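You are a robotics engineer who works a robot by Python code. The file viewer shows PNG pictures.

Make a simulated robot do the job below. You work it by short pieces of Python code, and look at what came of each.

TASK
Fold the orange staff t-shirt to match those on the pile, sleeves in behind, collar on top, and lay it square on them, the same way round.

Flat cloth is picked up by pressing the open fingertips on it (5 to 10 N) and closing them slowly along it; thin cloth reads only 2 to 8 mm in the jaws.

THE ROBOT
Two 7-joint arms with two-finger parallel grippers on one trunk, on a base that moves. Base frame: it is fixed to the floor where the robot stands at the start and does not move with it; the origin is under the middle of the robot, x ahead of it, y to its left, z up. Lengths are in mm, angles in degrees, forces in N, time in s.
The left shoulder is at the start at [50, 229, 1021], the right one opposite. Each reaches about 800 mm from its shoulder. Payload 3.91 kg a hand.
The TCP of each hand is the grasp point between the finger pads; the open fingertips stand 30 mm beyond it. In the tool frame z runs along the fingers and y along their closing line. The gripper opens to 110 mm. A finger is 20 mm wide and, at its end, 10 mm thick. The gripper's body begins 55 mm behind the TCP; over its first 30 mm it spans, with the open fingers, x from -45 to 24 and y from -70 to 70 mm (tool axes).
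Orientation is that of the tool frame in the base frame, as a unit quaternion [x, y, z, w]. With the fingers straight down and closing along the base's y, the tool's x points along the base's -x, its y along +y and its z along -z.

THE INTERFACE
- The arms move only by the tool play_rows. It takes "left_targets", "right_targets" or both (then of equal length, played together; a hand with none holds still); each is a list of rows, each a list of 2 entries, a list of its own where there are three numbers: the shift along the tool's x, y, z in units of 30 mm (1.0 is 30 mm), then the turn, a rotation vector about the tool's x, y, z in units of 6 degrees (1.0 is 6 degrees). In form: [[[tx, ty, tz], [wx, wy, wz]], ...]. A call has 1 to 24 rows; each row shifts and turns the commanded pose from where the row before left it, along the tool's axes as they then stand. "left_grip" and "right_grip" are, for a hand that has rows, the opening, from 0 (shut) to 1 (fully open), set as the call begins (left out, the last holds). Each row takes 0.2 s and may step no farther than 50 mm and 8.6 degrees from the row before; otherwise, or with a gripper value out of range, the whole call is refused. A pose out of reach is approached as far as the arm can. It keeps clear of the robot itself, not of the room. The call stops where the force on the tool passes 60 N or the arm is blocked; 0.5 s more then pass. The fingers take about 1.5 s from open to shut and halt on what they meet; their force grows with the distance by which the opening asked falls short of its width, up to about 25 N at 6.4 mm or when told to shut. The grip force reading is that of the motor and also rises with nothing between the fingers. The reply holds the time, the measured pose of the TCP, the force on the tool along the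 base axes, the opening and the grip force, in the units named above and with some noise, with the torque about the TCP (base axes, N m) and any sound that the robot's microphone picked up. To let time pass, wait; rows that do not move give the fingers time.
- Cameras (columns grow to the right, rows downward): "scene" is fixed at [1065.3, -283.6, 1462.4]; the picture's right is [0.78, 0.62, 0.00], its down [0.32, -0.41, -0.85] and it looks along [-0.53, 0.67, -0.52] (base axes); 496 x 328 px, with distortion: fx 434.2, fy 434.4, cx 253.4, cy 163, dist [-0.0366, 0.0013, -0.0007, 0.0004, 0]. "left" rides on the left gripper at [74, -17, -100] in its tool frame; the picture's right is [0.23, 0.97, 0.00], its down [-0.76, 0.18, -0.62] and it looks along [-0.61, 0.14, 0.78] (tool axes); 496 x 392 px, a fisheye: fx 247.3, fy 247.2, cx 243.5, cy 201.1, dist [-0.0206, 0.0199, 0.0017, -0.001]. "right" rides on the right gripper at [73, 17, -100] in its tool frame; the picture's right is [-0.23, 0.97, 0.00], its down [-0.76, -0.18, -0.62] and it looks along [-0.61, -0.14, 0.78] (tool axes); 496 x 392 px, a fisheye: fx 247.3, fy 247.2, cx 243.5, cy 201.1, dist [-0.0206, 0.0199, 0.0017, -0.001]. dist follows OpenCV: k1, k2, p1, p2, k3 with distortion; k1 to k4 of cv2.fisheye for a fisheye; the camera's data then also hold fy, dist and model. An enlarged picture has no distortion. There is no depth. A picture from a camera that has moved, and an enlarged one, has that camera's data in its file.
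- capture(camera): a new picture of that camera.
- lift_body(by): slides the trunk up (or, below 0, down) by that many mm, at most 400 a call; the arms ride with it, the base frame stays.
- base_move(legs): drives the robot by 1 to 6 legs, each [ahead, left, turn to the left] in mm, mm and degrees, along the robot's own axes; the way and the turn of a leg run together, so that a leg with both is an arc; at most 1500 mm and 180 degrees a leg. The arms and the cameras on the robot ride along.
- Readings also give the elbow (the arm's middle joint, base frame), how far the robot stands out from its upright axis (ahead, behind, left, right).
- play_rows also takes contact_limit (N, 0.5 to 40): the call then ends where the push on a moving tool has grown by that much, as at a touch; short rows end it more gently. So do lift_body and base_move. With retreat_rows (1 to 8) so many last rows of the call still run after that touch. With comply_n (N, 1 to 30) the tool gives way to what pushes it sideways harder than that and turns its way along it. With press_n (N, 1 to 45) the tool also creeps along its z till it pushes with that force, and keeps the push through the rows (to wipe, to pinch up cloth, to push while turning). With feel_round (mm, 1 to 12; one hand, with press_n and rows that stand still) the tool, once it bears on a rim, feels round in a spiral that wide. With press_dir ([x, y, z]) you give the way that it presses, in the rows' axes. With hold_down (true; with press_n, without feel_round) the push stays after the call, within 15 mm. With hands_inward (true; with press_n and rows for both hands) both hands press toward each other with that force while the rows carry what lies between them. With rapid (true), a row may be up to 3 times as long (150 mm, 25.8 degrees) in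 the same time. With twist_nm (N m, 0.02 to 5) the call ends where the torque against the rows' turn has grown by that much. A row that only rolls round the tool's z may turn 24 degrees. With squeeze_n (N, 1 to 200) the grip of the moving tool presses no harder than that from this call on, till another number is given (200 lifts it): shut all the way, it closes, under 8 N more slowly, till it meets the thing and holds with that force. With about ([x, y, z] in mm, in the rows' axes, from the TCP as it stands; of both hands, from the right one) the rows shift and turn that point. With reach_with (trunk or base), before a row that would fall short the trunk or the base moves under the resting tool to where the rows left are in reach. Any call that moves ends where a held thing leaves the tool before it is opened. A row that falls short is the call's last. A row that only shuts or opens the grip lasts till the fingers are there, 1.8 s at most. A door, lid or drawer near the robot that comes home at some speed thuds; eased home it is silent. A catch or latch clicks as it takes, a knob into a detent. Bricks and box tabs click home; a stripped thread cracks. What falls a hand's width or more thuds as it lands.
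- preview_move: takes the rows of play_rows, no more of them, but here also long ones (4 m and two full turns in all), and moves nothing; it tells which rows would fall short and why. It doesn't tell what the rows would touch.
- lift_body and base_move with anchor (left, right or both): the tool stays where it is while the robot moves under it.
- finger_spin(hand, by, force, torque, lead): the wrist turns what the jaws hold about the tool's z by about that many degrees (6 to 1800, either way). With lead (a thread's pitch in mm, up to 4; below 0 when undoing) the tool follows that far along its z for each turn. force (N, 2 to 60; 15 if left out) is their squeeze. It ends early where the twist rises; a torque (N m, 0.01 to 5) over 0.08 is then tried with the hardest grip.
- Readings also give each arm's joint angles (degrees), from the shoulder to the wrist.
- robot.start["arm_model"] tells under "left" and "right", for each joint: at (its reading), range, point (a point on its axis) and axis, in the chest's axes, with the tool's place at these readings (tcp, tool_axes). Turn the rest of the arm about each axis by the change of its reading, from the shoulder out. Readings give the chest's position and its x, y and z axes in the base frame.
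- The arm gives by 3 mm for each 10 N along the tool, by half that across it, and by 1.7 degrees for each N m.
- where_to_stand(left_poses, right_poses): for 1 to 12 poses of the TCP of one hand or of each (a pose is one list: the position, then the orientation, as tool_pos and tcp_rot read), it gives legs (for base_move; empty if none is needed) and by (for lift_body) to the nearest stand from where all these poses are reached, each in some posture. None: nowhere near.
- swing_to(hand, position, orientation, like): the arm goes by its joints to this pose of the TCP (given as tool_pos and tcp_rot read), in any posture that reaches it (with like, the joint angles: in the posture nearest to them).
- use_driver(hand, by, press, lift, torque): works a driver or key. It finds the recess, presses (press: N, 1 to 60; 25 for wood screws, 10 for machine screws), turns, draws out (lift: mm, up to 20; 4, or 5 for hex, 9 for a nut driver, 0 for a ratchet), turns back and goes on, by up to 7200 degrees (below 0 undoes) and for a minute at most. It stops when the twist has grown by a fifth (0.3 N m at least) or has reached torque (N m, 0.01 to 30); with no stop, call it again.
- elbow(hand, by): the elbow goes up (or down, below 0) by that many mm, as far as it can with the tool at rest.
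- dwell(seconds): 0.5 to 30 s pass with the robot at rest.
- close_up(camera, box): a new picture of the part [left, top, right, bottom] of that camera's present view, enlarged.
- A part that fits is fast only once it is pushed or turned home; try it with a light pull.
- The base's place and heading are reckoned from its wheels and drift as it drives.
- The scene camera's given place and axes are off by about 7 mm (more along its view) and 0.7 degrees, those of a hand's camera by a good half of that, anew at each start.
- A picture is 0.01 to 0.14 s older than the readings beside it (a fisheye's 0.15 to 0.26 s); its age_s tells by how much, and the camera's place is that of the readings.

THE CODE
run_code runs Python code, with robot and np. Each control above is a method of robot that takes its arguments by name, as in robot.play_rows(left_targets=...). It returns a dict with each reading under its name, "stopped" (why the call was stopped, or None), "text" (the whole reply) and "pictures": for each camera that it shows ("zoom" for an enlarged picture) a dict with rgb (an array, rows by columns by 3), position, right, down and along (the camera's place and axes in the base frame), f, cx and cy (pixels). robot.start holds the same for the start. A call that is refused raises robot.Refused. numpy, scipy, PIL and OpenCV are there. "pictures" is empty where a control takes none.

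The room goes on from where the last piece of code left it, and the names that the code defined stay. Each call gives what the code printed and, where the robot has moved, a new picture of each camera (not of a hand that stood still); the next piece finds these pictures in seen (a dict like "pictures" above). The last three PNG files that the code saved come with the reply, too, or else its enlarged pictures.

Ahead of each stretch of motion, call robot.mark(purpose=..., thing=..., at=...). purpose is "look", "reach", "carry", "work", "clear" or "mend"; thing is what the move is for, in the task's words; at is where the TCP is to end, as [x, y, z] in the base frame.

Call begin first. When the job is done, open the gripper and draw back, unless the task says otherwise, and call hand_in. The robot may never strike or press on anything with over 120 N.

Request:
begin()

```text
The code runs in /workdir/runs/start0.
time_s: 0.0
left_tool_pos: [280.5, 311.0, 1109.0]
left_tcp_rot: [-0.002, 1.0, 0.004, 0.003]
left_force: [0.0, 0.0, 0.0]
left_torque: [0.0, 0.0, 0.0]
left_gripper_width: 110.0
left_gripper_force: 0.1
left_joint angles: [11.5, 131.5, 22.6, 113.2, -38.2, 100.0, -147.4]
left_elbow: [26.1, 455.9, 1231.0]
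right_tool_pos: [419.3, 13.0, 1081.9]
right_tcp_rot: [0.001, 1.0, 0.001, 0.004]
right_force: [0.0, 0.0, 0.0]
right_torque: [0.0, 0.0, 0.0]
right_gripper_width: 110.0
right_gripper_force: 0.1
right_joint angles: [130.8, 8.1, -99.5, 75.6, -50.5, 97.1, -113.3]
right_elbow: [285.9, -253.1, 1221.0]
trunk travel left (down, up): [-241.0, 262.0]
robot x, y, heading: [3.7, -2.7, 0.3]
stands out: [460.0, 300.0, 530.0, 320.0]
chest position: [-0.1, -0.0, 1020.7]
chest axes: [[1.0, 0.0, 0.0], [0.0, 1.0, 0.0], [0.0, 0.0, 1.0]]
at 0 s; pictures: scene, right, left
```

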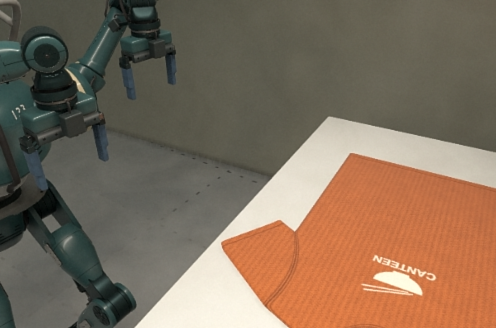

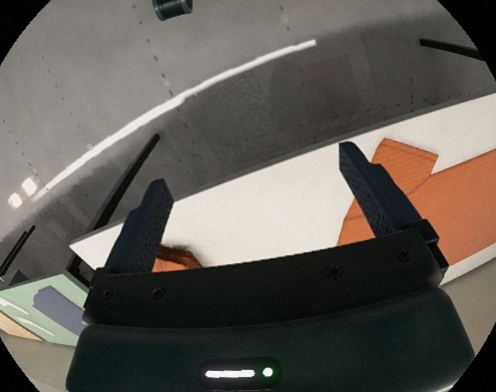

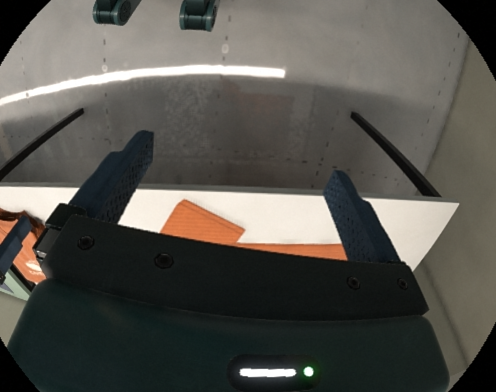

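```python
import numpy as np, cv2
from PIL import Image
print(robot.start.keys())
for k,v in robot.start.items():
    if k not in('pictures','text'): print(k,v)
for c,p in robot.start['pictures'].items():
    print(c,{k:(v if k!='rgb' else v.shape) for k,v in p.items()})
    Image.fromarray(p['rgb']).resize((p['rgb'].shape[1]*3,p['rgb'].shape[0]*3),Image.LANCZOS).save(f's_{c}.png')
```

```text
dict_keys(['stopped', 'text', 'time_s', 'left_tool_pos', 'left_tcp_rot', 'left_force', 'left_torque', 'left_gripper_width', 'left_gripper_force', 'left_joint angles', 'left_elbow', 'right_tool_pos', 'right_tcp_rot', 'right_force', 'right_torque', 'right_gripper_width', 'right_gripper_force', 'right_joint angles', 'right_elbow', 'trunk travel left (down, up)', 'robot x, y, heading', 'stands out', 'chest position', 'chest axes', 'pictures', 'arm_model'])
stopped None
time_s 0.0
left_tool_pos [280.5, 311.0, 1109.0]
left_tcp_rot [-0.002, 1.0, 0.004, 0.003]
left_force [0.0, 0.0, 0.0]
left_torque [0.0, 0.0, 0.0]
left_gripper_width 110.0
left_gripper_force 0.1
left_joint angles [11.5, 131.5, 22.6, 113.2, -38.2, 100.0, -147.4]
left_elbow [26.1, 455.9, 1231.0]
right_tool_pos [419.3, 13.0, 1081.9]
right_tcp_rot [0.001, 1.0, 0.001, 0.004]
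right_force [0.0, 0.0, 0.0]
right_torque [0.0, 0.0, 0.0]
right_gripper_width 110.0
right_gripper_force 0.1
right_joint angles [130.8, 8.1, -99.5, 75.6, -50.5, 97.1, -113.3]
right_elbow [285.9, -253.1, 1221.0]
trunk travel left (down, up) [-241.0, 262.0]
robot x, y, heading [3.7, -2.7, 0.3]
stands out [460.0, 300.0, 530.0, 320.0]
chest position [-0.1, -0.0, 1020.7]
chest axes [[1.0, 0.0, 0.0], [0.0, 1.0, 0.0], [0.0, 0.0, 1.0]]
arm_model {'left': {'at': [11.5, 131.47, 22.58, 113.16, -38.19, 99.96, -147.42], 'range': [[-66.0, 170.0], [-23.0, 147.0], [-147.0, 147.0], [2.0, 144.0], [-164.0, 164.0], [-115.0, 115.0], [-172.0, 172.0]], 'point': [[50.0, 164.6, 0.0], [50.0, 229.0, 0.0], [37.7, 298.7, 60.3], [26.0, 456.2, 210.5], [110.0, 417.2, 242.7], [279.6, 309.4, 278.1], [279.9, 309.9, 223.1]], 'axis': [[0.0, -1.0, 0.0], [0.9799, 0.0, 0.1994], [0.1321, -0.7493, -0.6489], [0.5142, 0.6115, -0.6014], [-0.8311, 0.5285, -0.1732], [0.5352, 0.8447, 0.0095], [-0.0053, -0.0078, 1.0]], 'slides': [False, False, False, False, False, False, False], 'tcp': [280.6, 310.9, 88.1], 'tool_axes': [[-1.0, -0.0038, -0.0054], [-0.0039, 1.0, 0.0078], [0.0053, 0.0078, -1.0]]}, 'right': {'at': [130.84, 8.07, -99.52, 75.57, -50.53, 97.05, -113.27], 'range': [[-66.0, 170.0], [-23.0, 147.0], [-147.0, 147.0], [2.0, 144.0], [-164.0, 164.0], [-115.0, 115.0], [-172.0, 172.0]], 'point': [[50.0, -164.6, 0.0], [50.0, -229.0, 0.0], [119.7, -242.1, 60.2], [286.5, -253.0, 200.0], [337.6, -173.2, 225.0], [417.8, 12.6, 251.1], [418.2, 12.7, 196.1]], 'axis': [[0.0, -1.0, 0.0], [0.6539, 0.0, -0.7566], [0.7491, -0.1404, 0.6474], [-0.6273, 0.1637, 0.7614], [0.3929, 0.9107, 0.1278], [-0.9178, 0.3969, -0.0066], [0.0081, 0.002, -1.0]], 'slides': [False, False, False, False, False, False, False], 'tcp': [419.3, 13.0, 61.1], 'tool_axes':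 [[-1.0, 0.0019, -0.0081], [0.0019, 1.0, 0.002], [0.0081, 0.002, -1.0]]}}
scene {'position': array([1065.3, -283.6, 1462.4]), 'right': array([0.7843, 0.6204, 0.    ]), 'down': array([ 0.3238, -0.4094, -0.853 ]), 'along': array([-0.5292,  0.669 , -0.522 ]), 'f': 434.2, 'cx': 253.4, 'cy': 163.0, 'fy': 434.4, 'dist': array([-0.0366,  0.0013, -0.0007,  0.0004,  0.    ]), 'model': 'radial', 'age_s': 0.048, 'rgb': (328, 496, 3)}
right {'position': array([ 344.9,   29.8, 1181.7]), 'right': array([0.2282, 0.9736, 0.0026]), 'down': array([ 0.7566, -0.179 ,  0.629 ]), 'along': array([ 0.6128, -0.1416, -0.7774]), 'f': 247.3, 'cx': 243.5, 'cy': 201.1, 'fy': 247.2, 'dist': array([-0.0206,  0.0199,  0.0017, -0.001 ]), 'model': 'fisheye', 'age_s': 0.247, 'rgb': (392, 496, 3)}
left {'position': array([ 206.8,  292.5, 1208.3]), 'right': array([-0.232 ,  0.9727,  0.0055]), 'down': array([0.7576, 0.1771, 0.6282]), 'along': array([ 0.6101,  0.1498, -0.778 ]), 'f': 247.3, 'cx': 243.5, 'cy': 201.1, 'fy': 247.2, 'dist': array([-0.0206,  0.0199,  0.0017, -0.001 ]), 'model': 'fisheye', 'age_s': 0.24, 'rgb': (392, 496, 3)}
at 0 s; pictures: s_scene.png, s_right.png, s_left.png
```

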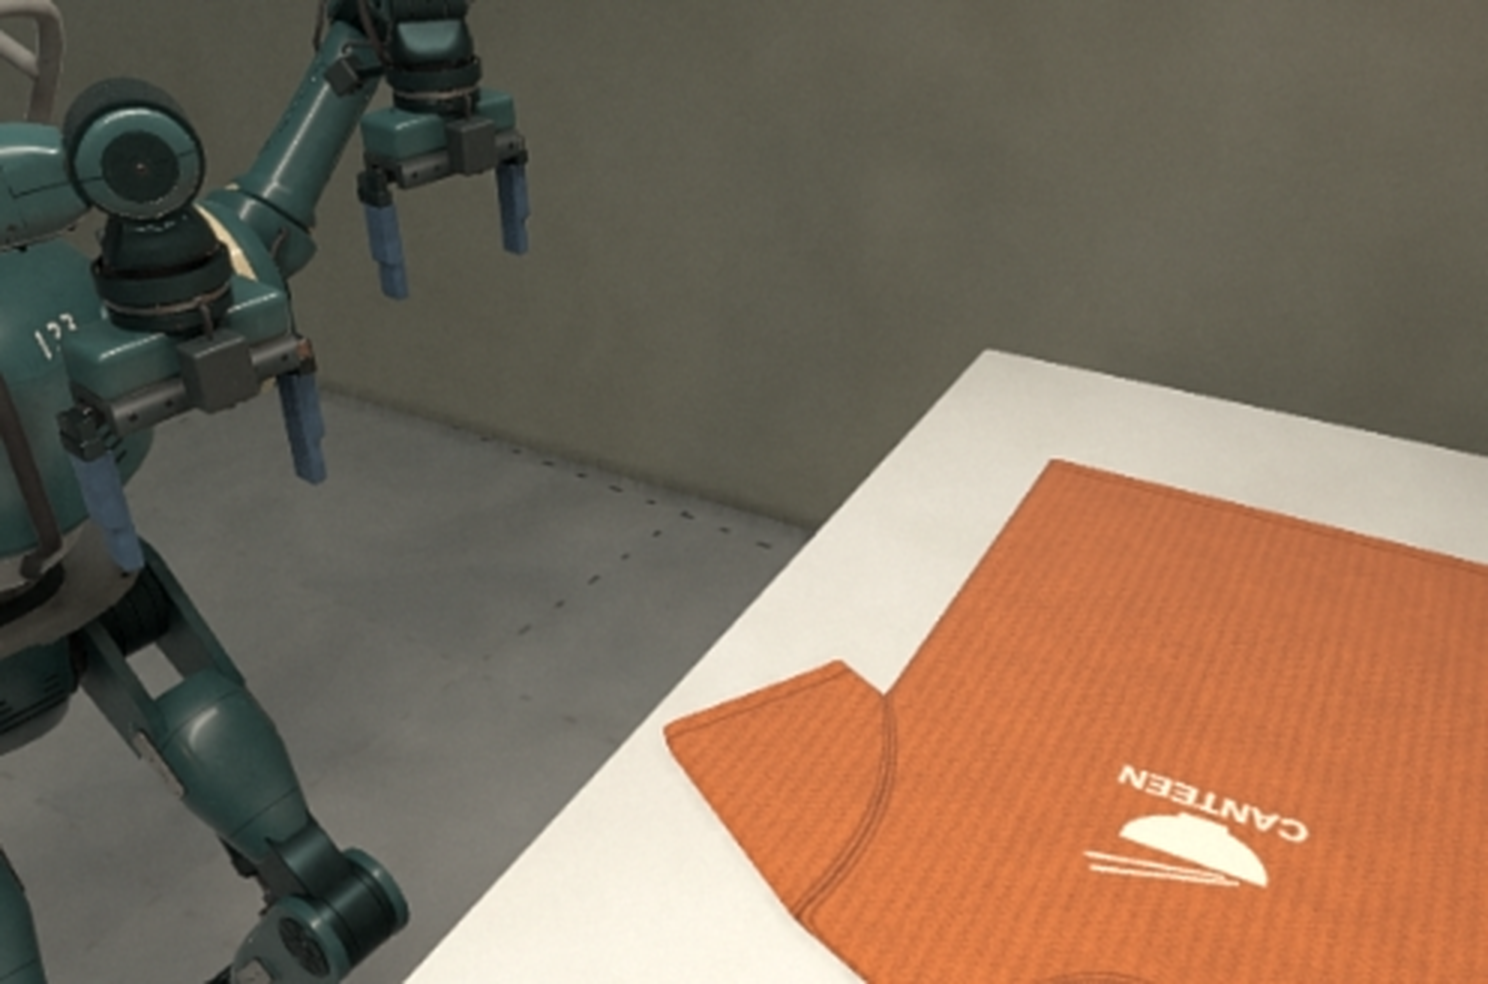

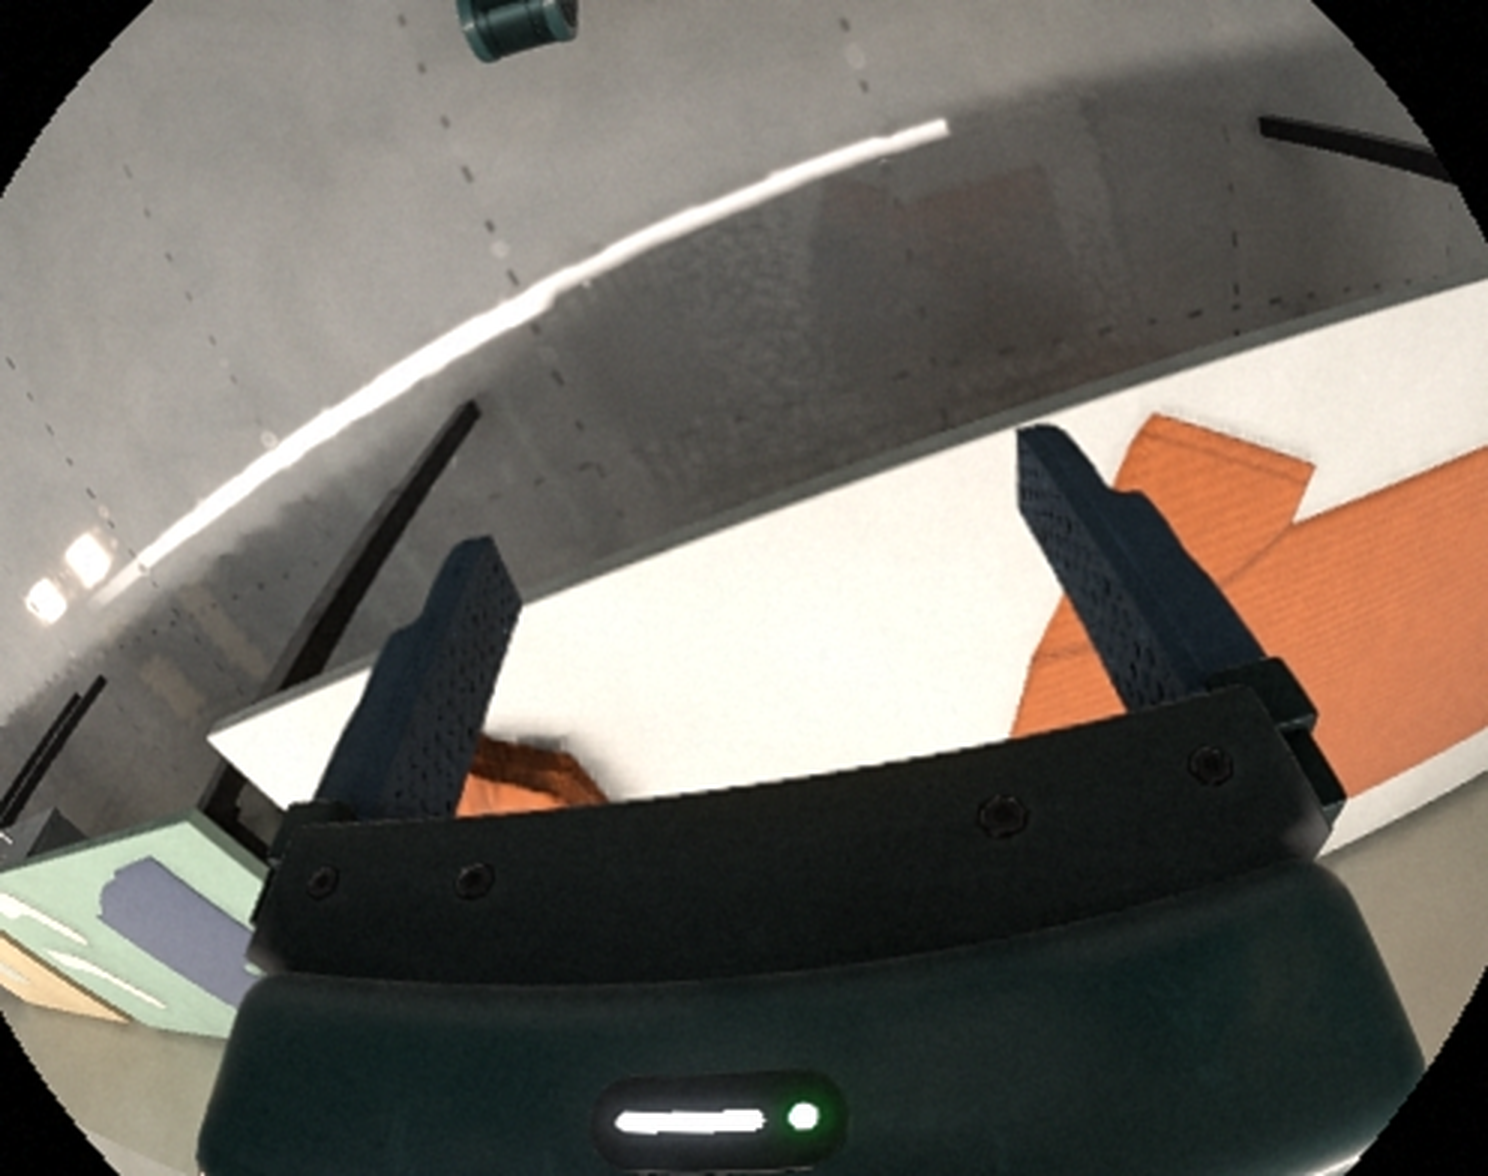

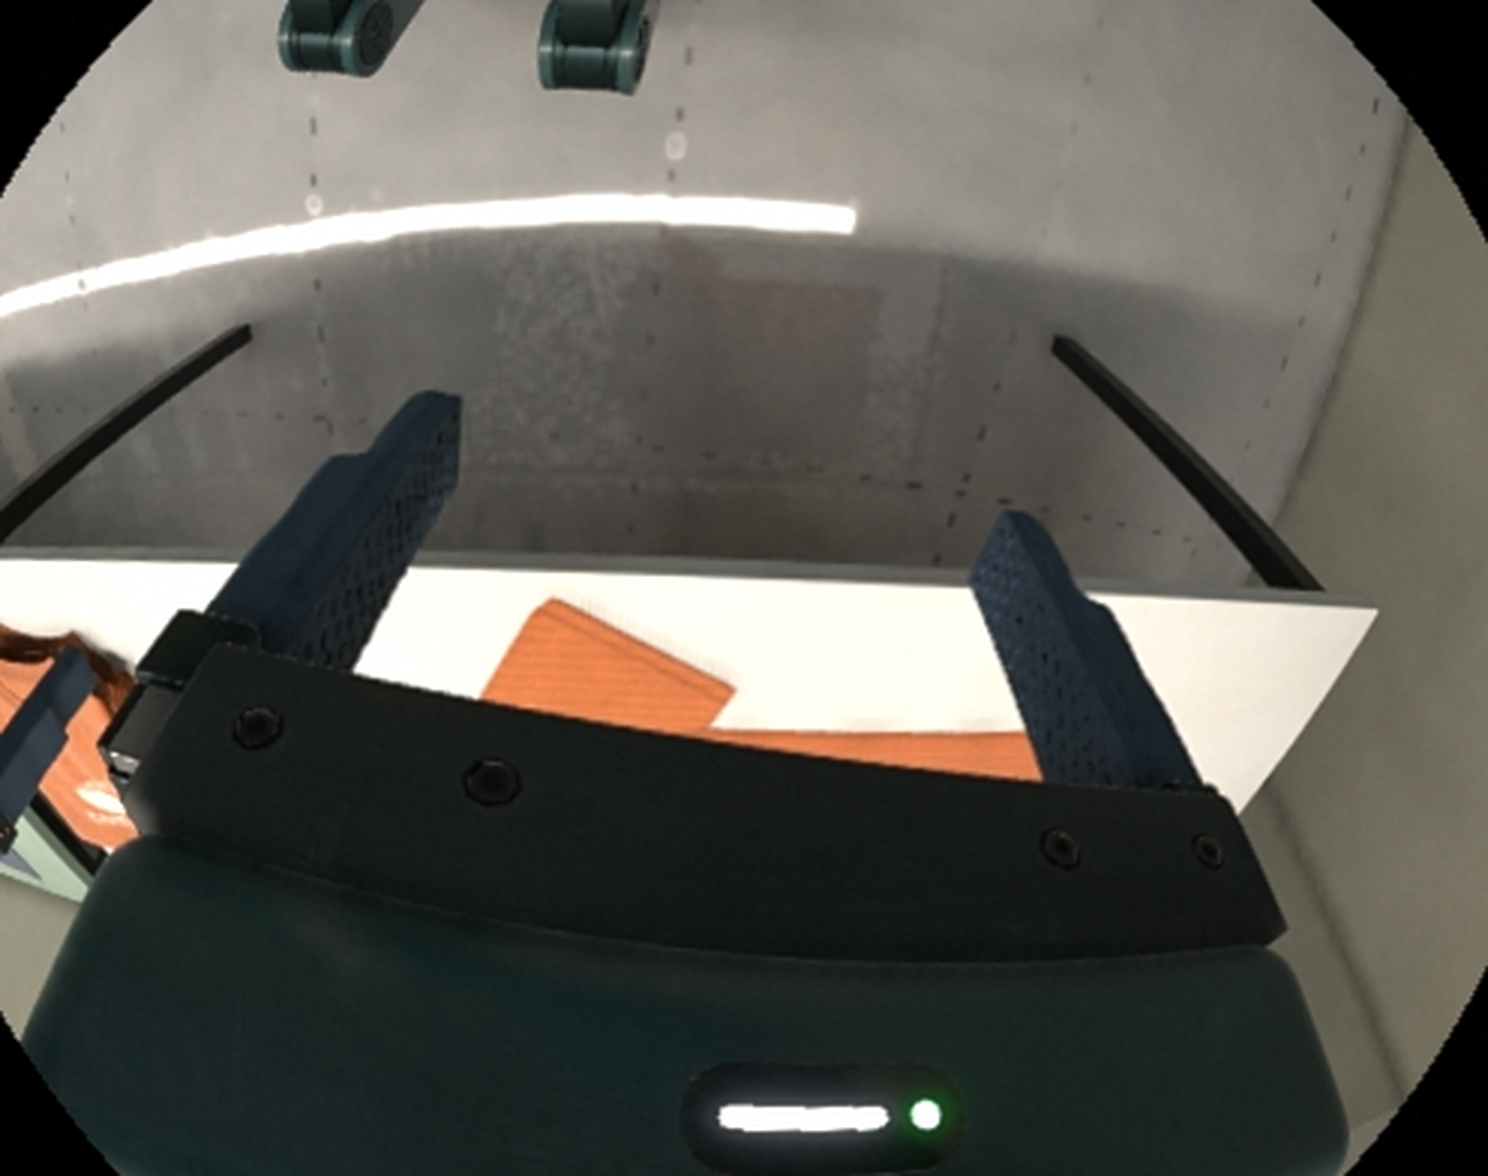

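```python
from scipy.spatial.transform import Rotation as Rot
def ray(p,u,v):
    fy=p.get('fy',p['f']); K=np.array([[p['f'],0,p['cx']],[0,fy,p['cy']],[0,0,1.]])
    pt=np.array([[[u,v]]],float)
    m=p.get('model')
    if m=='fisheye':
        xd=(u-p['cx'])/p['f']; yd=(v-p['cy'])/fy; td=np.hypot(xd,yd); k=p['dist']; t=td
        for i in range(20):
            f=t*(1+k[0]*t**2+k[1]*t**4+k[2]*t**6+k[3]*t**8)-td
            t-=f/(1+3*k[0]*t**2+5*k[1]*t**4+7*k[2]*t**6+9*k[3]*t**8)
        s=np.sin(t)/max(td,1e-9); d=np.array([xd*s,yd*s,np.cos(t)])
    elif p.get('dist') is not None and m is not None:
        x,y=cv2.undistortPoints(pt,K,np.array(p['dist']))[0,0]; d=np.array([x,y,1])
    else:
        d=np.array([(u-p['cx'])/p['f'],(v-p['cy'])/fy,1])
    d=d[0]*np.array(p['right'])+d[1]*np.array(p['down'])+d[2]*np.array(p['along'])
    return np.array(p['position'],float),d/np.linalg.norm(d)
def onz(p,u,v,z):
    o,d=ray(p,u,v); return o+d*(z-o[2])/d[2]
def tri(*obs):
    A=np.zeros((3,3));b=np.zeros(3);R=[]
    for p,u,v in obs:
        o,d=ray(p,u,v);M=np.eye(3)-np.outer(d,d);A+=M;b+=M@o;R.append((o,M))
    x=np.linalg.solve(A,b); return x.round(1),[round(float(np.linalg.norm(M@(x-o))),1) for o,M in R]
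def proj(p,X):
    X=np.asarray(X,float); sh=X.shape[:-1]; X=X.reshape(-1,3)-p['position']
    x=X@p['right'];y=X@p['down'];z=X@p['along']; fy=p.get('fy',p['f']); m=p.get('model')
    if m=='fisheye':
        r=np.hypot(x,y);t=np.arctan2(r,z);k=p['dist'];td=t*(1+k[0]*t**2+k[1]*t**4+k[2]*t**6+k[3]*t**8)
        s=td/np.maximum(r,1e-9);a=x*s;b=y*s; bad=t>1.45
    else:
        bad=z<=1; z=np.where(bad,1,z); a=x/z;b=y/z
        if m is not None:
            k=p['dist'];r2=a*a+b*b;bad|=r2>1.5;g=1+k[0]*r2+k[1]*r2**2+k[4]*r2**3
            a,b=a*g+2*k[2]*a*b+k[3]*(r2+2*a*a),b*g+k[2]*(r2+2*b*b)+2*k[3]*a*b
    uv=np.stack([p['f']*a+p['cx'],fy*b+p['cy']],-1); uv[bad]=-1000
    return uv.reshape(sh+(2,))
def ortho(p,z,x0,x1,y0,y1,s=1.0,grid=50):
    # top view: up = +x, left = +y
    xs=np.arange(x1,x0,-1/s);ys=np.arange(y1,y0,-1/s)
    X,Y=np.meshgrid(xs,ys,indexing='ij');uv=proj(p,np.stack([X,Y,np.full_like(X,z)],-1)).astype(np.float32)
    im=cv2.remap(np.ascontiguousarray(p['rgb']),uv[...,0],uv[...,1],cv2.INTER_CUBIC)
    if grid:
        ov=im.copy()
        for x in range(int(np.ceil(x0/grid)*grid),int(x1)+1,grid):
            r=int(round((x1-x)*s));cv2.line(ov,(0,r),(im.shape[1],r),(0,160,255),1)
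        for y in range(int(np.ceil(y0/grid)*grid),int(y1)+1,grid):
            c=int(round((y1-y)*s));cv2.line(ov,(c,0),(c,im.shape[0]),(0,160,255),1)
        im=cv2.addWeighted(im,.65,ov,.35,0)
        for x in range(int(np.ceil(x0/grid)*grid),int(x1)+1,grid):
            cv2.putText(im,str(x),(2,int((x1-x)*s)-2),0,.4,(0,0,255),1,cv2.LINE_AA)
        for y in range(int(np.ceil(y0/grid)*grid),int(y1)+1,grid):
            cv2.putText(im,str(y),(int((y1-y)*s)+2,12),0,.4,(0,0,255),1,cv2.LINE_AA)
    return im
def save(im,n,k=1):
    im=Image.fromarray(im)
    if k!=1: im=im.resize((int(im.width*k),int(im.height*k)),Image.LANCZOS)
    im.save(n)
P0=robot.start['pictures'];S,L,Rr=P0['scene'],P0['left'],P0['right']
f=lambda a:(a+.5)/3-.5
print('sleeve A',tri((S,f(664),f(730)),(L,f(553),f(597)),(Rr,f(1155),f(413))))
print('sleeve B',tri((S,f(841),f(660)),(L,f(737),f(689)),(Rr,f(1316),f(465))))
print('armpit',tri((S,f(886),f(696)),(L,f(709),f(729)),(Rr,f(1293),f(523))))
print('table corner',tri((S,f(986),f(349)),(L,f(1379),f(610))))
z1=robot.close_up(camera='left',box=[0,190,80,310])['pictures']['zoom']
z2=robot.close_up(camera='right',box=[130,220,230,290])['pictures']['zoom']
z3=robot.close_up(camera='scene',box=[300,228,496,328])['pictures']['zoom']
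print({k:(v if k!='rgb' else v.shape) for k,v in z1.items()})
```

```text
sleeve A (array([552.3, 247. , 802.6]), [0.7, 4.1, 3.6])
sleeve B (array([609.7, 395.1, 804.2]), [0.5, 3.5, 3.4])
armpit (array([660.6, 384.2, 802.9]), [1.1, 2.3, 3.2])
table corner (array([ 391.4, 1008.1,  789.7]), [3.2, 3.2])
{'position': array([ 206.8,  292.5, 1208.3]), 'right': array([-0.232 ,  0.9727,  0.0055]), 'down': array([0.7576, 0.1771, 0.6282]), 'along': array([ 0.6101,  0.1498, -0.778 ]), 'f': 549.2, 'cx': 926.6, 'cy': 59.4, 'age_s': 0.24, 'rgb': (496, 496, 3)}
at 0 s; pictures: 002_zoom.png, 003_zoom.png, 004_zoom.png
```

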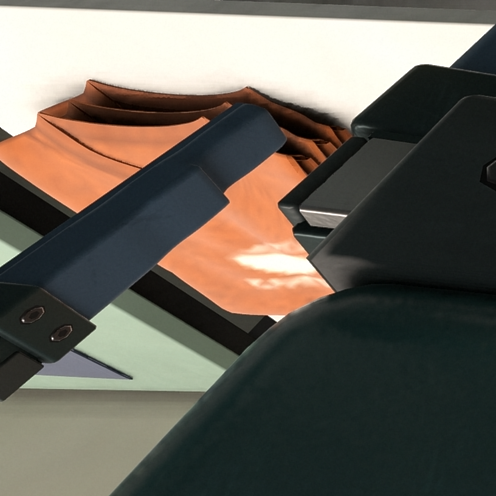

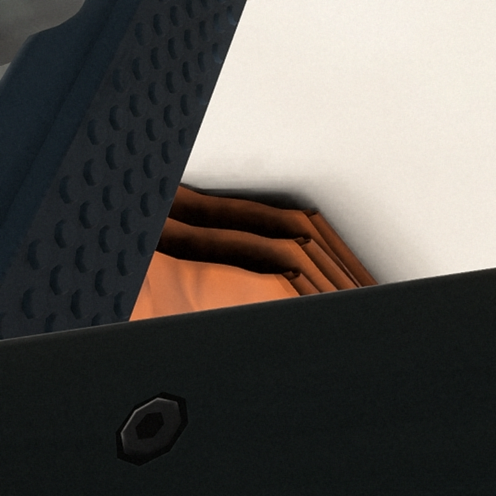

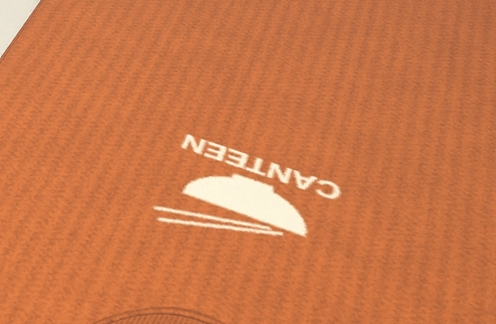

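```python
save(ortho(S,800,300,1400,-200,1150,0.9,100),'o1.png')
save(ortho(L,800,300,1400,-900,1150,0.7,100),'o2.png')
save(ortho(Rr,800,300,1400,-900,1150,0.7,100),'o3.png')
```

```text
at 0 s; pictures: o1.png, o2.png, o3.png
```

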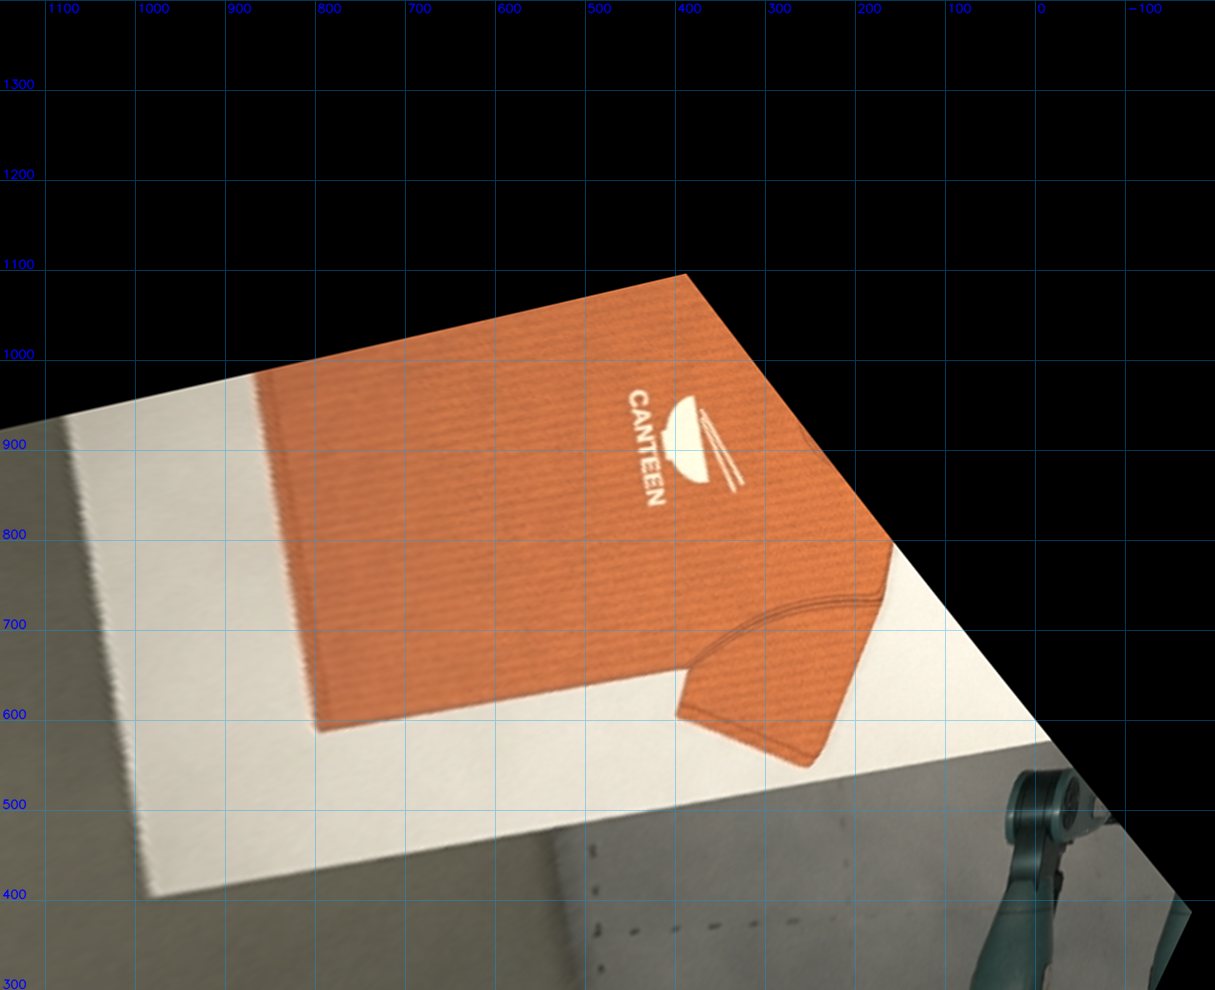

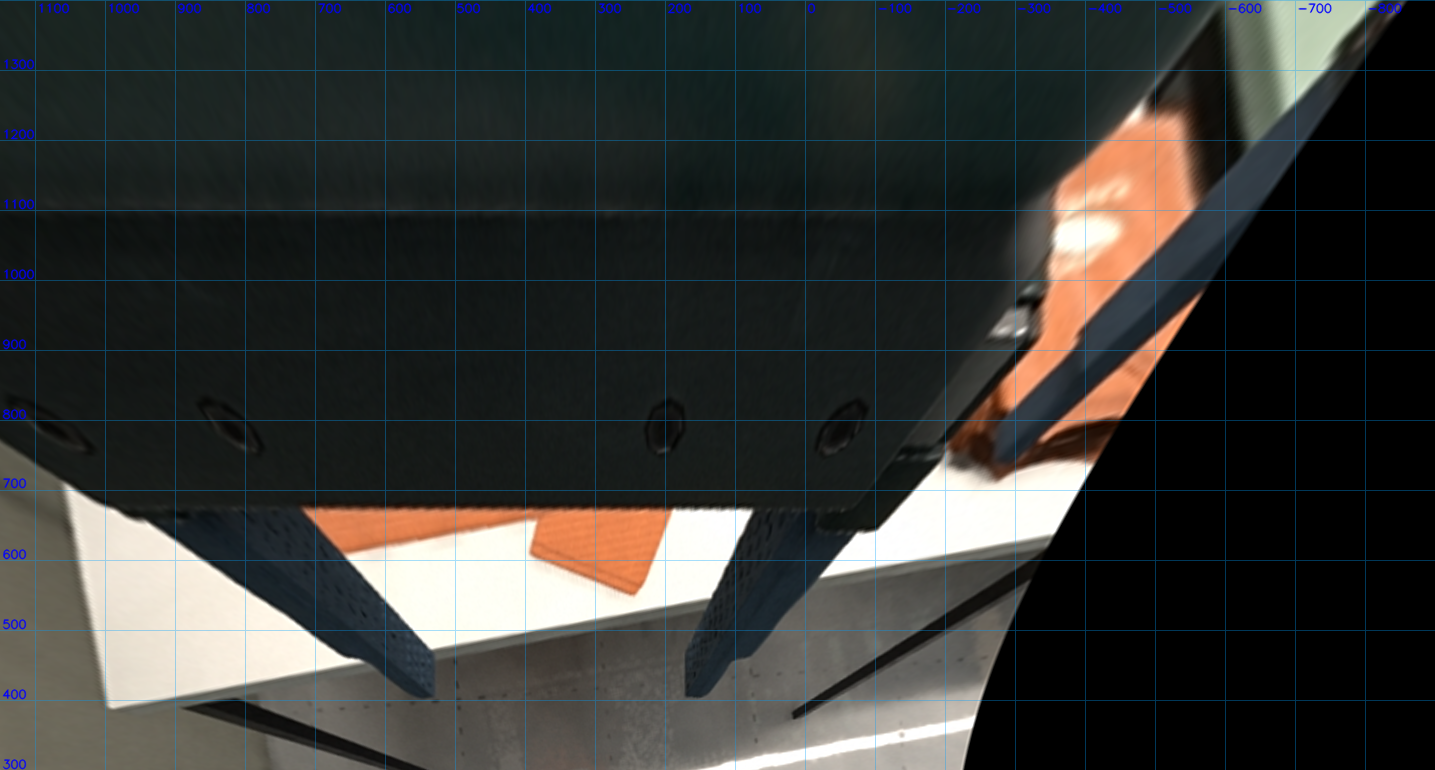

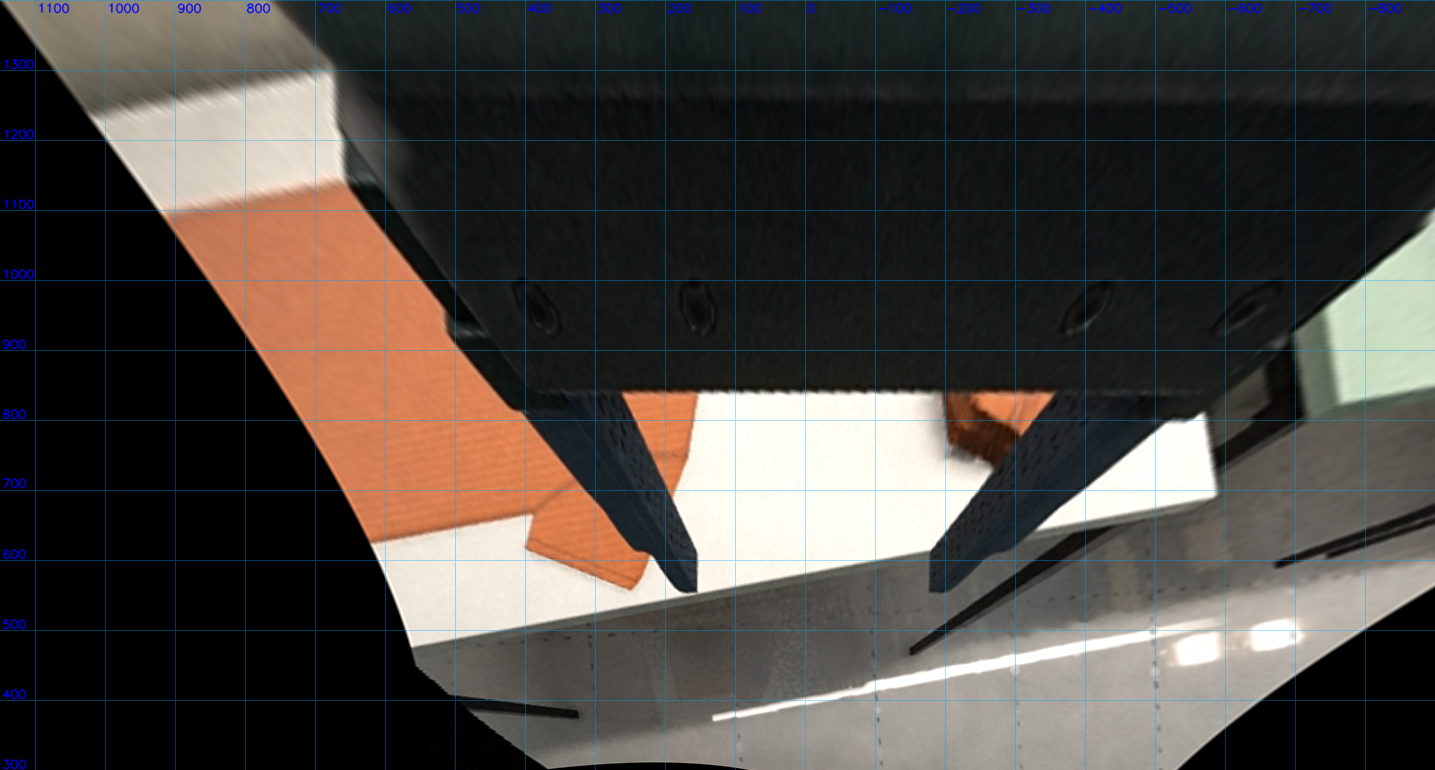

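```python
th=np.radians(10.3);U=np.array([np.cos(th),np.sin(th),0]);V=np.array([-np.sin(th),np.cos(th),0]);Z=np.array([0,0,1.])
def uv(p): p=np.asarray(p,float); return np.array([p@U,p@V,p[2]]).round(1)
def W(u,v,z): return u*U+v*V+z*Z
print('wall',uv(onz(S,f(340),f(390),0)),uv(onz(S,f(800),f(527),0)),uv(onz(L,f(1400),f(150),0)),uv(onz(L,f(1285),f(490),0)))
print('legs',uv(onz(L,f(246),f(330),0)),uv(onz(L,f(1058),f(342),0)),uv(onz(Rr,f(472),f(405),0)),uv(onz(Rr,f(1265),f(125),0)))
print('left knee',tri((S,f(345),f(915)),(L,f(592),f(60))))
print('left knee R',tri((L,f(592),f(60)),(Rr,f(520),f(25))),'right knee',tri((L,f(330),f(45)),(Rr,f(520),f(25))))
a=robot.close_up(camera='scene',box=[0,60,200,328])['pictures']['zoom']
im=a['rgb'].copy()
for z in range(300,1101,100):
    for x in range(0,401,100):
        q=proj(a,[x,0,z]).astype(int);cv2.circle(im,tuple(q),2,(255,255,0),-1);cv2.putText(im,f'{x//100},{z//100}',tuple(q+3),0,.3,(255,255,0),1)
save(im,'a.png',2)
print([m for m in dir(robot) if not m.startswith('_')])
```

```text
wall [-1266.9  1567.4     0. ] [  12.7 1548.6    0. ] [  15.9 1562.2    0. ] [ 829.2 1561.4    0. ]
legs [ 606.3 -647.8    0. ] [597.3 861.6   0. ] [ 618.1 -652.3   -0. ] [614.5 858.6   0. ]
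left knee (array([186.8, 151. , 418.6]), [0.2, 0.2])
left knee R (array([236.2,  78.4, 783.2]), [141.7, 141.7]) right knee (array([ 194. , -154.4,  385.4]), [7.5, 7.5])
['Refused', 'start']
at 0 s; pictures: a.png
```

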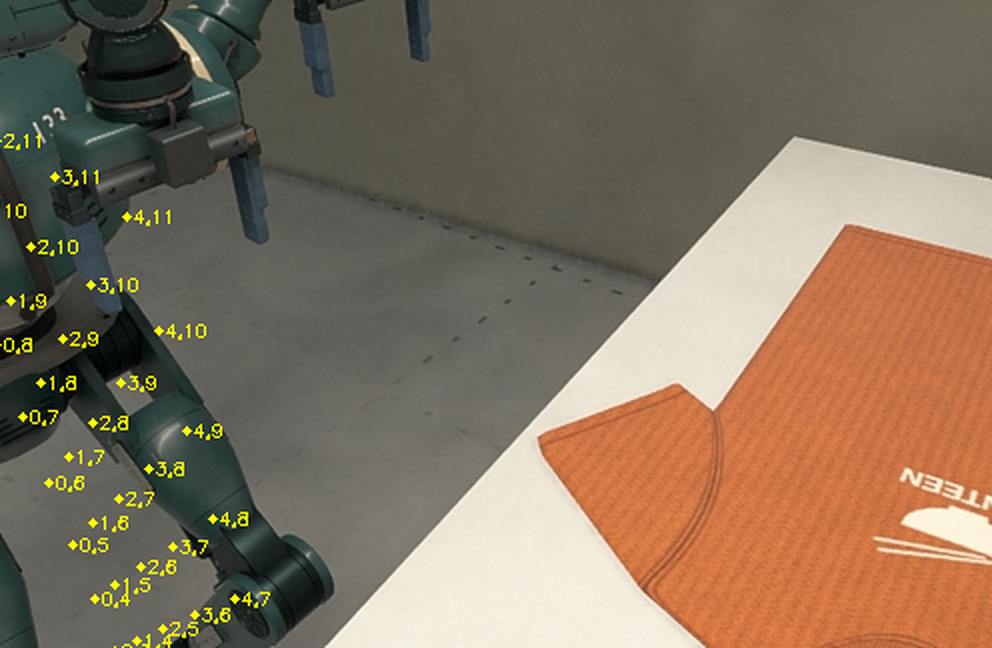

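```python
from scipy.spatial.transform import Slerp
from scipy.optimize import least_squares
AM=robot.start['arm_model']
last=dict(robot.start)
def upd(r):
    for k,v in r.items():
        if k!='pictures': last[k]=v
    return r
def pose(h): return np.array(last[h+'_tool_pos'],float),Rot.from_quat(last[h+'_tcp_rot'])
def brief(r=None):
    r=r or last
    print('t',r.get('time_s'),'stopped',r.get('stopped'),'base',r.get('robot x, y, heading'),'chest',r.get('chest position'))
    for h in('left','right'):
        if h+'_tool_pos' in r:
            print(' ',h,'uvz',uv(r[h+'_tool_pos']),'F',r[h+'_force'],'w',r[h+'_gripper_width'],r[h+'_gripper_force'],'q',r[h+'_joint angles'],'elb',uv(r[h+'_elbow']))
R0=Rot.from_quat([0,1,0,0])
def ori(yaw=0,fwd=0,side=0):
    # tool down, yawed about the vertical (table frame), then fingers leaned toward +u by fwd, toward +v by side
    return Rot.from_rotvec(U*np.radians(side))*Rot.from_rotvec(-V*np.radians(fwd))*Rot.from_euler('z',yaw+np.degrees(th),degrees=True)*R0
def fk(h,q):
    m=AM[h];Rm=np.eye(3);t=np.zeros(3);pts=[]
    for i in range(7):
        a=np.array(m['axis'][i]);a=a/np.linalg.norm(a);p=np.array(m['point'][i]);pts.append(Rm@p+t)
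        Ri=cv2.Rodrigues(a*np.radians(q[i]-m['at'][i]))[0]
        t=t+Rm@(p-Ri@p);Rm=Rm@Ri
    return Rm@np.array(m['tcp'])+t,Rm@np.array(m['tool_axes']).T,pts
def ik(h,p,R,q0,chest,hd,w=0.02):
    Rc=Rot.from_euler('z',hd,degrees=True).as_matrix();pl=Rc.T@(p-chest);Rl=Rc.T@R.as_matrix()
    rg=np.array(AM[h]['range']);q0=np.clip(q0,rg[:,0]+3.01,rg[:,1]-3.01)
    def res(q):
        a,b,_=fk(h,q);return np.r_[a-pl,200*cv2.Rodrigues(Rl.T@b)[0].ravel(),w*(q-q0)]
    s=least_squares(res,q0,bounds=(rg[:,0]+3,rg[:,1]-3),max_nfev=60)
    return s.x,np.linalg.norm(s.fun[:6])
def to_rows(p,R,seq):
    rows=[]
    for p2,R2 in seq:
        rows.append([(R.inv().apply(p2-p)/30).tolist(),(np.degrees((R.inv()*R2).as_rotvec())/6).tolist()]);p,R=p2,R2
    return rows
def line(a,b,n,ease=True):
    s=np.arange(1,n+1)/n
    if ease: s=0.5*s+0.5*(0.5-0.5*np.cos(np.pi*s))
    sl=Slerp([0,1],Rot.concatenate([a[1],b[1]]))
    return [(a[0]+(b[0]-a[0])*t,sl(min(t,1))) for t in s]
def nrows(a,b,mm=36,dg=6.3):
    return max(2,int(np.ceil(max(np.linalg.norm(a[0]-b[0])/mm,np.degrees((a[1].inv()*b[1]).magnitude())/dg))))
print(fk('right',AM['right']['at'])[:2],pose('right')[1].as_matrix())
tgt=(np.array([640,-300,1170.]),ori(-10,22))
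rows=to_rows(*pose('right'),line(pose('right'),tgt,nrows(pose('right'),tgt)))
print(len(rows),robot.preview_move(right_targets=rows)['text'])
print(ik('right',*tgt,np.array(last['right_joint angles']),np.array([0,0,1021.]),0))
```

```text
(array([419.3,  13. ,  61.1]), array([[-1.    ,  0.0019,  0.0081],
       [ 0.0019,  1.    ,  0.002 ],
       [-0.0081,  0.002 , -1.    ]])) [[-0.999966    0.00199196  0.00800186]
 [ 0.00200796  0.999996    0.00199196]
 [-0.00799786  0.00200796 -0.999966  ]]
11 right hand would fall short: row 11 (row 11: joint 7 at its end (1 is at the shoulder); short by 24.0 mm and 1.0 degrees; the last pose is in reach with the trunk moved by 150.0 mm; with reach_with the robot looks for a place from which the rows are in reach)
(array([ 120.99226282,   22.47612517,  -85.43482612,   30.5512714 ,
        -89.80269284,   98.31205101, -169.        ]), np.float64(16.091595155555197))
at 0 s; pictures: scene
```

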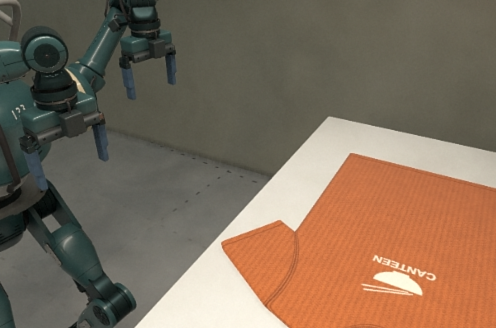

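```python
def track(h,seq,q0,chest,hd,verbose=False):
    q=np.array(q0,float);worst=0;qs=[]
    for p,R in seq:
        q,e=ik(h,p,R,q,chest,hd,w=0.05);worst=max(worst,e);qs.append(q)
    return worst,np.array(qs)
def poly(keys,n=4):
    s=[keys[0]]
    for a,b in zip(keys[:-1],keys[1:]): s+=line(a,b,n,False)
    return s
for ub in(300,360):
  for zc in(1021,1120,1200,1280):
    out=[]
    for h,v,yw in(('left',655,90),('right',35,-90)):
        ch=W(ub,345,zc)
        st=(W(ub,345,zc-1021)+Rot.from_euler('z',10.3,degrees=True).apply(pose(h)[0]),ori(0))
        keys=[st,(W(800,v,1150),ori(yw)),(W(824,v,830),ori(yw)),(W(880,v,1110),ori(yw,20)),(W(630,v,835),ori(yw,40)),(W(910,v,830),ori(yw)),(W(680,v,1110),ori(yw)),(W(910,v,835),ori(yw,-25))]
        s=poly(keys,3);q=np.array(last[h+'_joint angles']);es=[]
        for i,(p,R) in enumerate(s):
            q,e=ik(h,p,R,q,ch,10.3,w=0.05)
            if i%3==0: es.append(int(e))
        out.append(es)
    print(ub,zc,out)
```

```text
300 1021 [[0, 7, 0, 0, 48, 37, 0, 93], [0, 0, 0, 0, 48, 0, 0, 25]]
300 1120 [[0, 0, 19, 0, 14, 73, 0, 122], [0, 0, 0, 0, 16, 0, 0, 32]]
300 1200 [[0, 0, 68, 0, 45, 117, 0, 158], [0, 0, 0, 0, 2, 0, 0, 45]]
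300 1280 [[0, 0, 129, 0, 1, 8, 0, 64], [0, 0, 0, 0, 1, 8, 0, 64]]
360 1021 [[0, 0, 0, 0, 84, 0, 0, 53], [0, 0, 0, 0, 84, 0, 0, 0]]
360 1120 [[0, 0, 0, 0, 47, 0, 0, 0], [0, 0, 0, 0, 47, 0, 0, 0]]
360 1200 [[0, 0, 39, 0, 0, 0, 0, 4], [0, 0, 0, 0, 51, 0, 0, 4]]
360 1280 [[0, 0, 104, 0, 0, 0, 0, 25], [0, 0, 0, 0, 0, 0, 0, 25]]
at 0 s; pictures: none, as the robot has not moved
```

```python
def plan(tg,n=None,ease=True):
    n=n or max(nrows(pose(h),tg[h]) for h in tg)
    return {h+'_targets':to_rows(*pose(h),line(pose(h),tg[h],n,ease)) for h in tg}
def prev(kw):
    r=robot.preview_move(**{k:v for k,v in kw.items() if k.endswith('_targets')});print('preview:',r['text']);return r
tg={'right':(np.array([570,-310,1090.]),ori(-55,12)),'left':(np.array([450,310,1070.]),ori(80,0))}
kw=plan(tg);print(len(kw['left_targets']));r=prev(kw)
if 'short' not in r['text'] or 'no row' in r['text'].lower():
    robot.mark(purpose='look',thing='pile of folded t-shirts',at=tg['right'][0].tolist())
    r=upd(robot.play_rows(**kw,left_grip=0.58,right_grip=0.58));brief(r)
    for h in tg: print(h,pose(h)[0]-tg[h][0],np.degrees((pose(h)[1].inv()*tg[h][1]).as_rotvec()))
```

```text
15
preview: every row is in reach
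t 3.5 stopped None base [3.7, -2.7, 0.3] chest [-0.2, 0.1, 1021.5]
  left uvz [ 497.8  224.5 1069.6] F [-0.3, 0.1, -0.2] w 63.6 0.1 q [-26.7, 139.1, 38.1, 86.4, -47.8, 92.9, -64.4] elb [ 245.8  385.5 1231. ]
  right uvz [ 505.8 -406.7 1089.3] F [0.0, 0.3, -0.3] w 63.6 0.0 q [128.5, 36.2, -112.5, 58.5, -66.6, 95.6, -115.7] elb [ 183.8 -436.9 1178. ]
right [ 0.4  0.3 -0.7] [-0.12806111 -0.19799385  0.01814179]
left [-0.4 -0.1 -0.4] [-0.00042432  0.16207936  0.1862412 ]
at 4 s; pictures: scene, right, left
```

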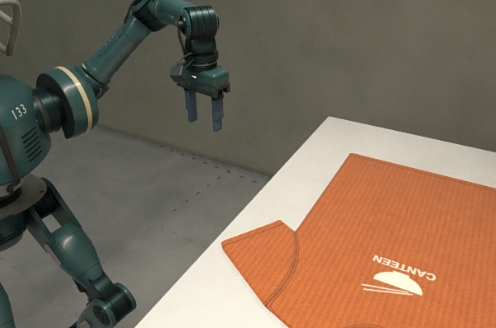

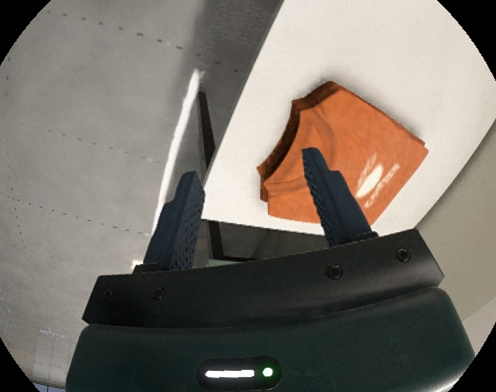

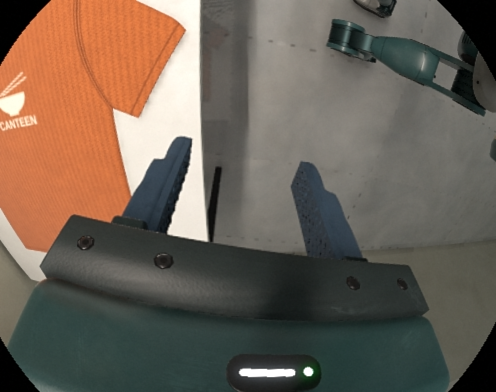

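```python
P1=dict(seen)
def zoom(c,box): return robot.close_up(camera=c,box=box)['pictures']['zoom']
pz1=zoom('right',[245,60,440,245]);pz1a=zoom('right',[245,70,345,230]);pz1b=zoom('right',[320,70,440,240])
save(pz1['rgb'],'a.png',2.5);save(pz1a['rgb'],'b.png',2);save(pz1b['rgb'],'c.png',2)
```

```text
at 4 s; pictures: a.png, b.png, c.png
```

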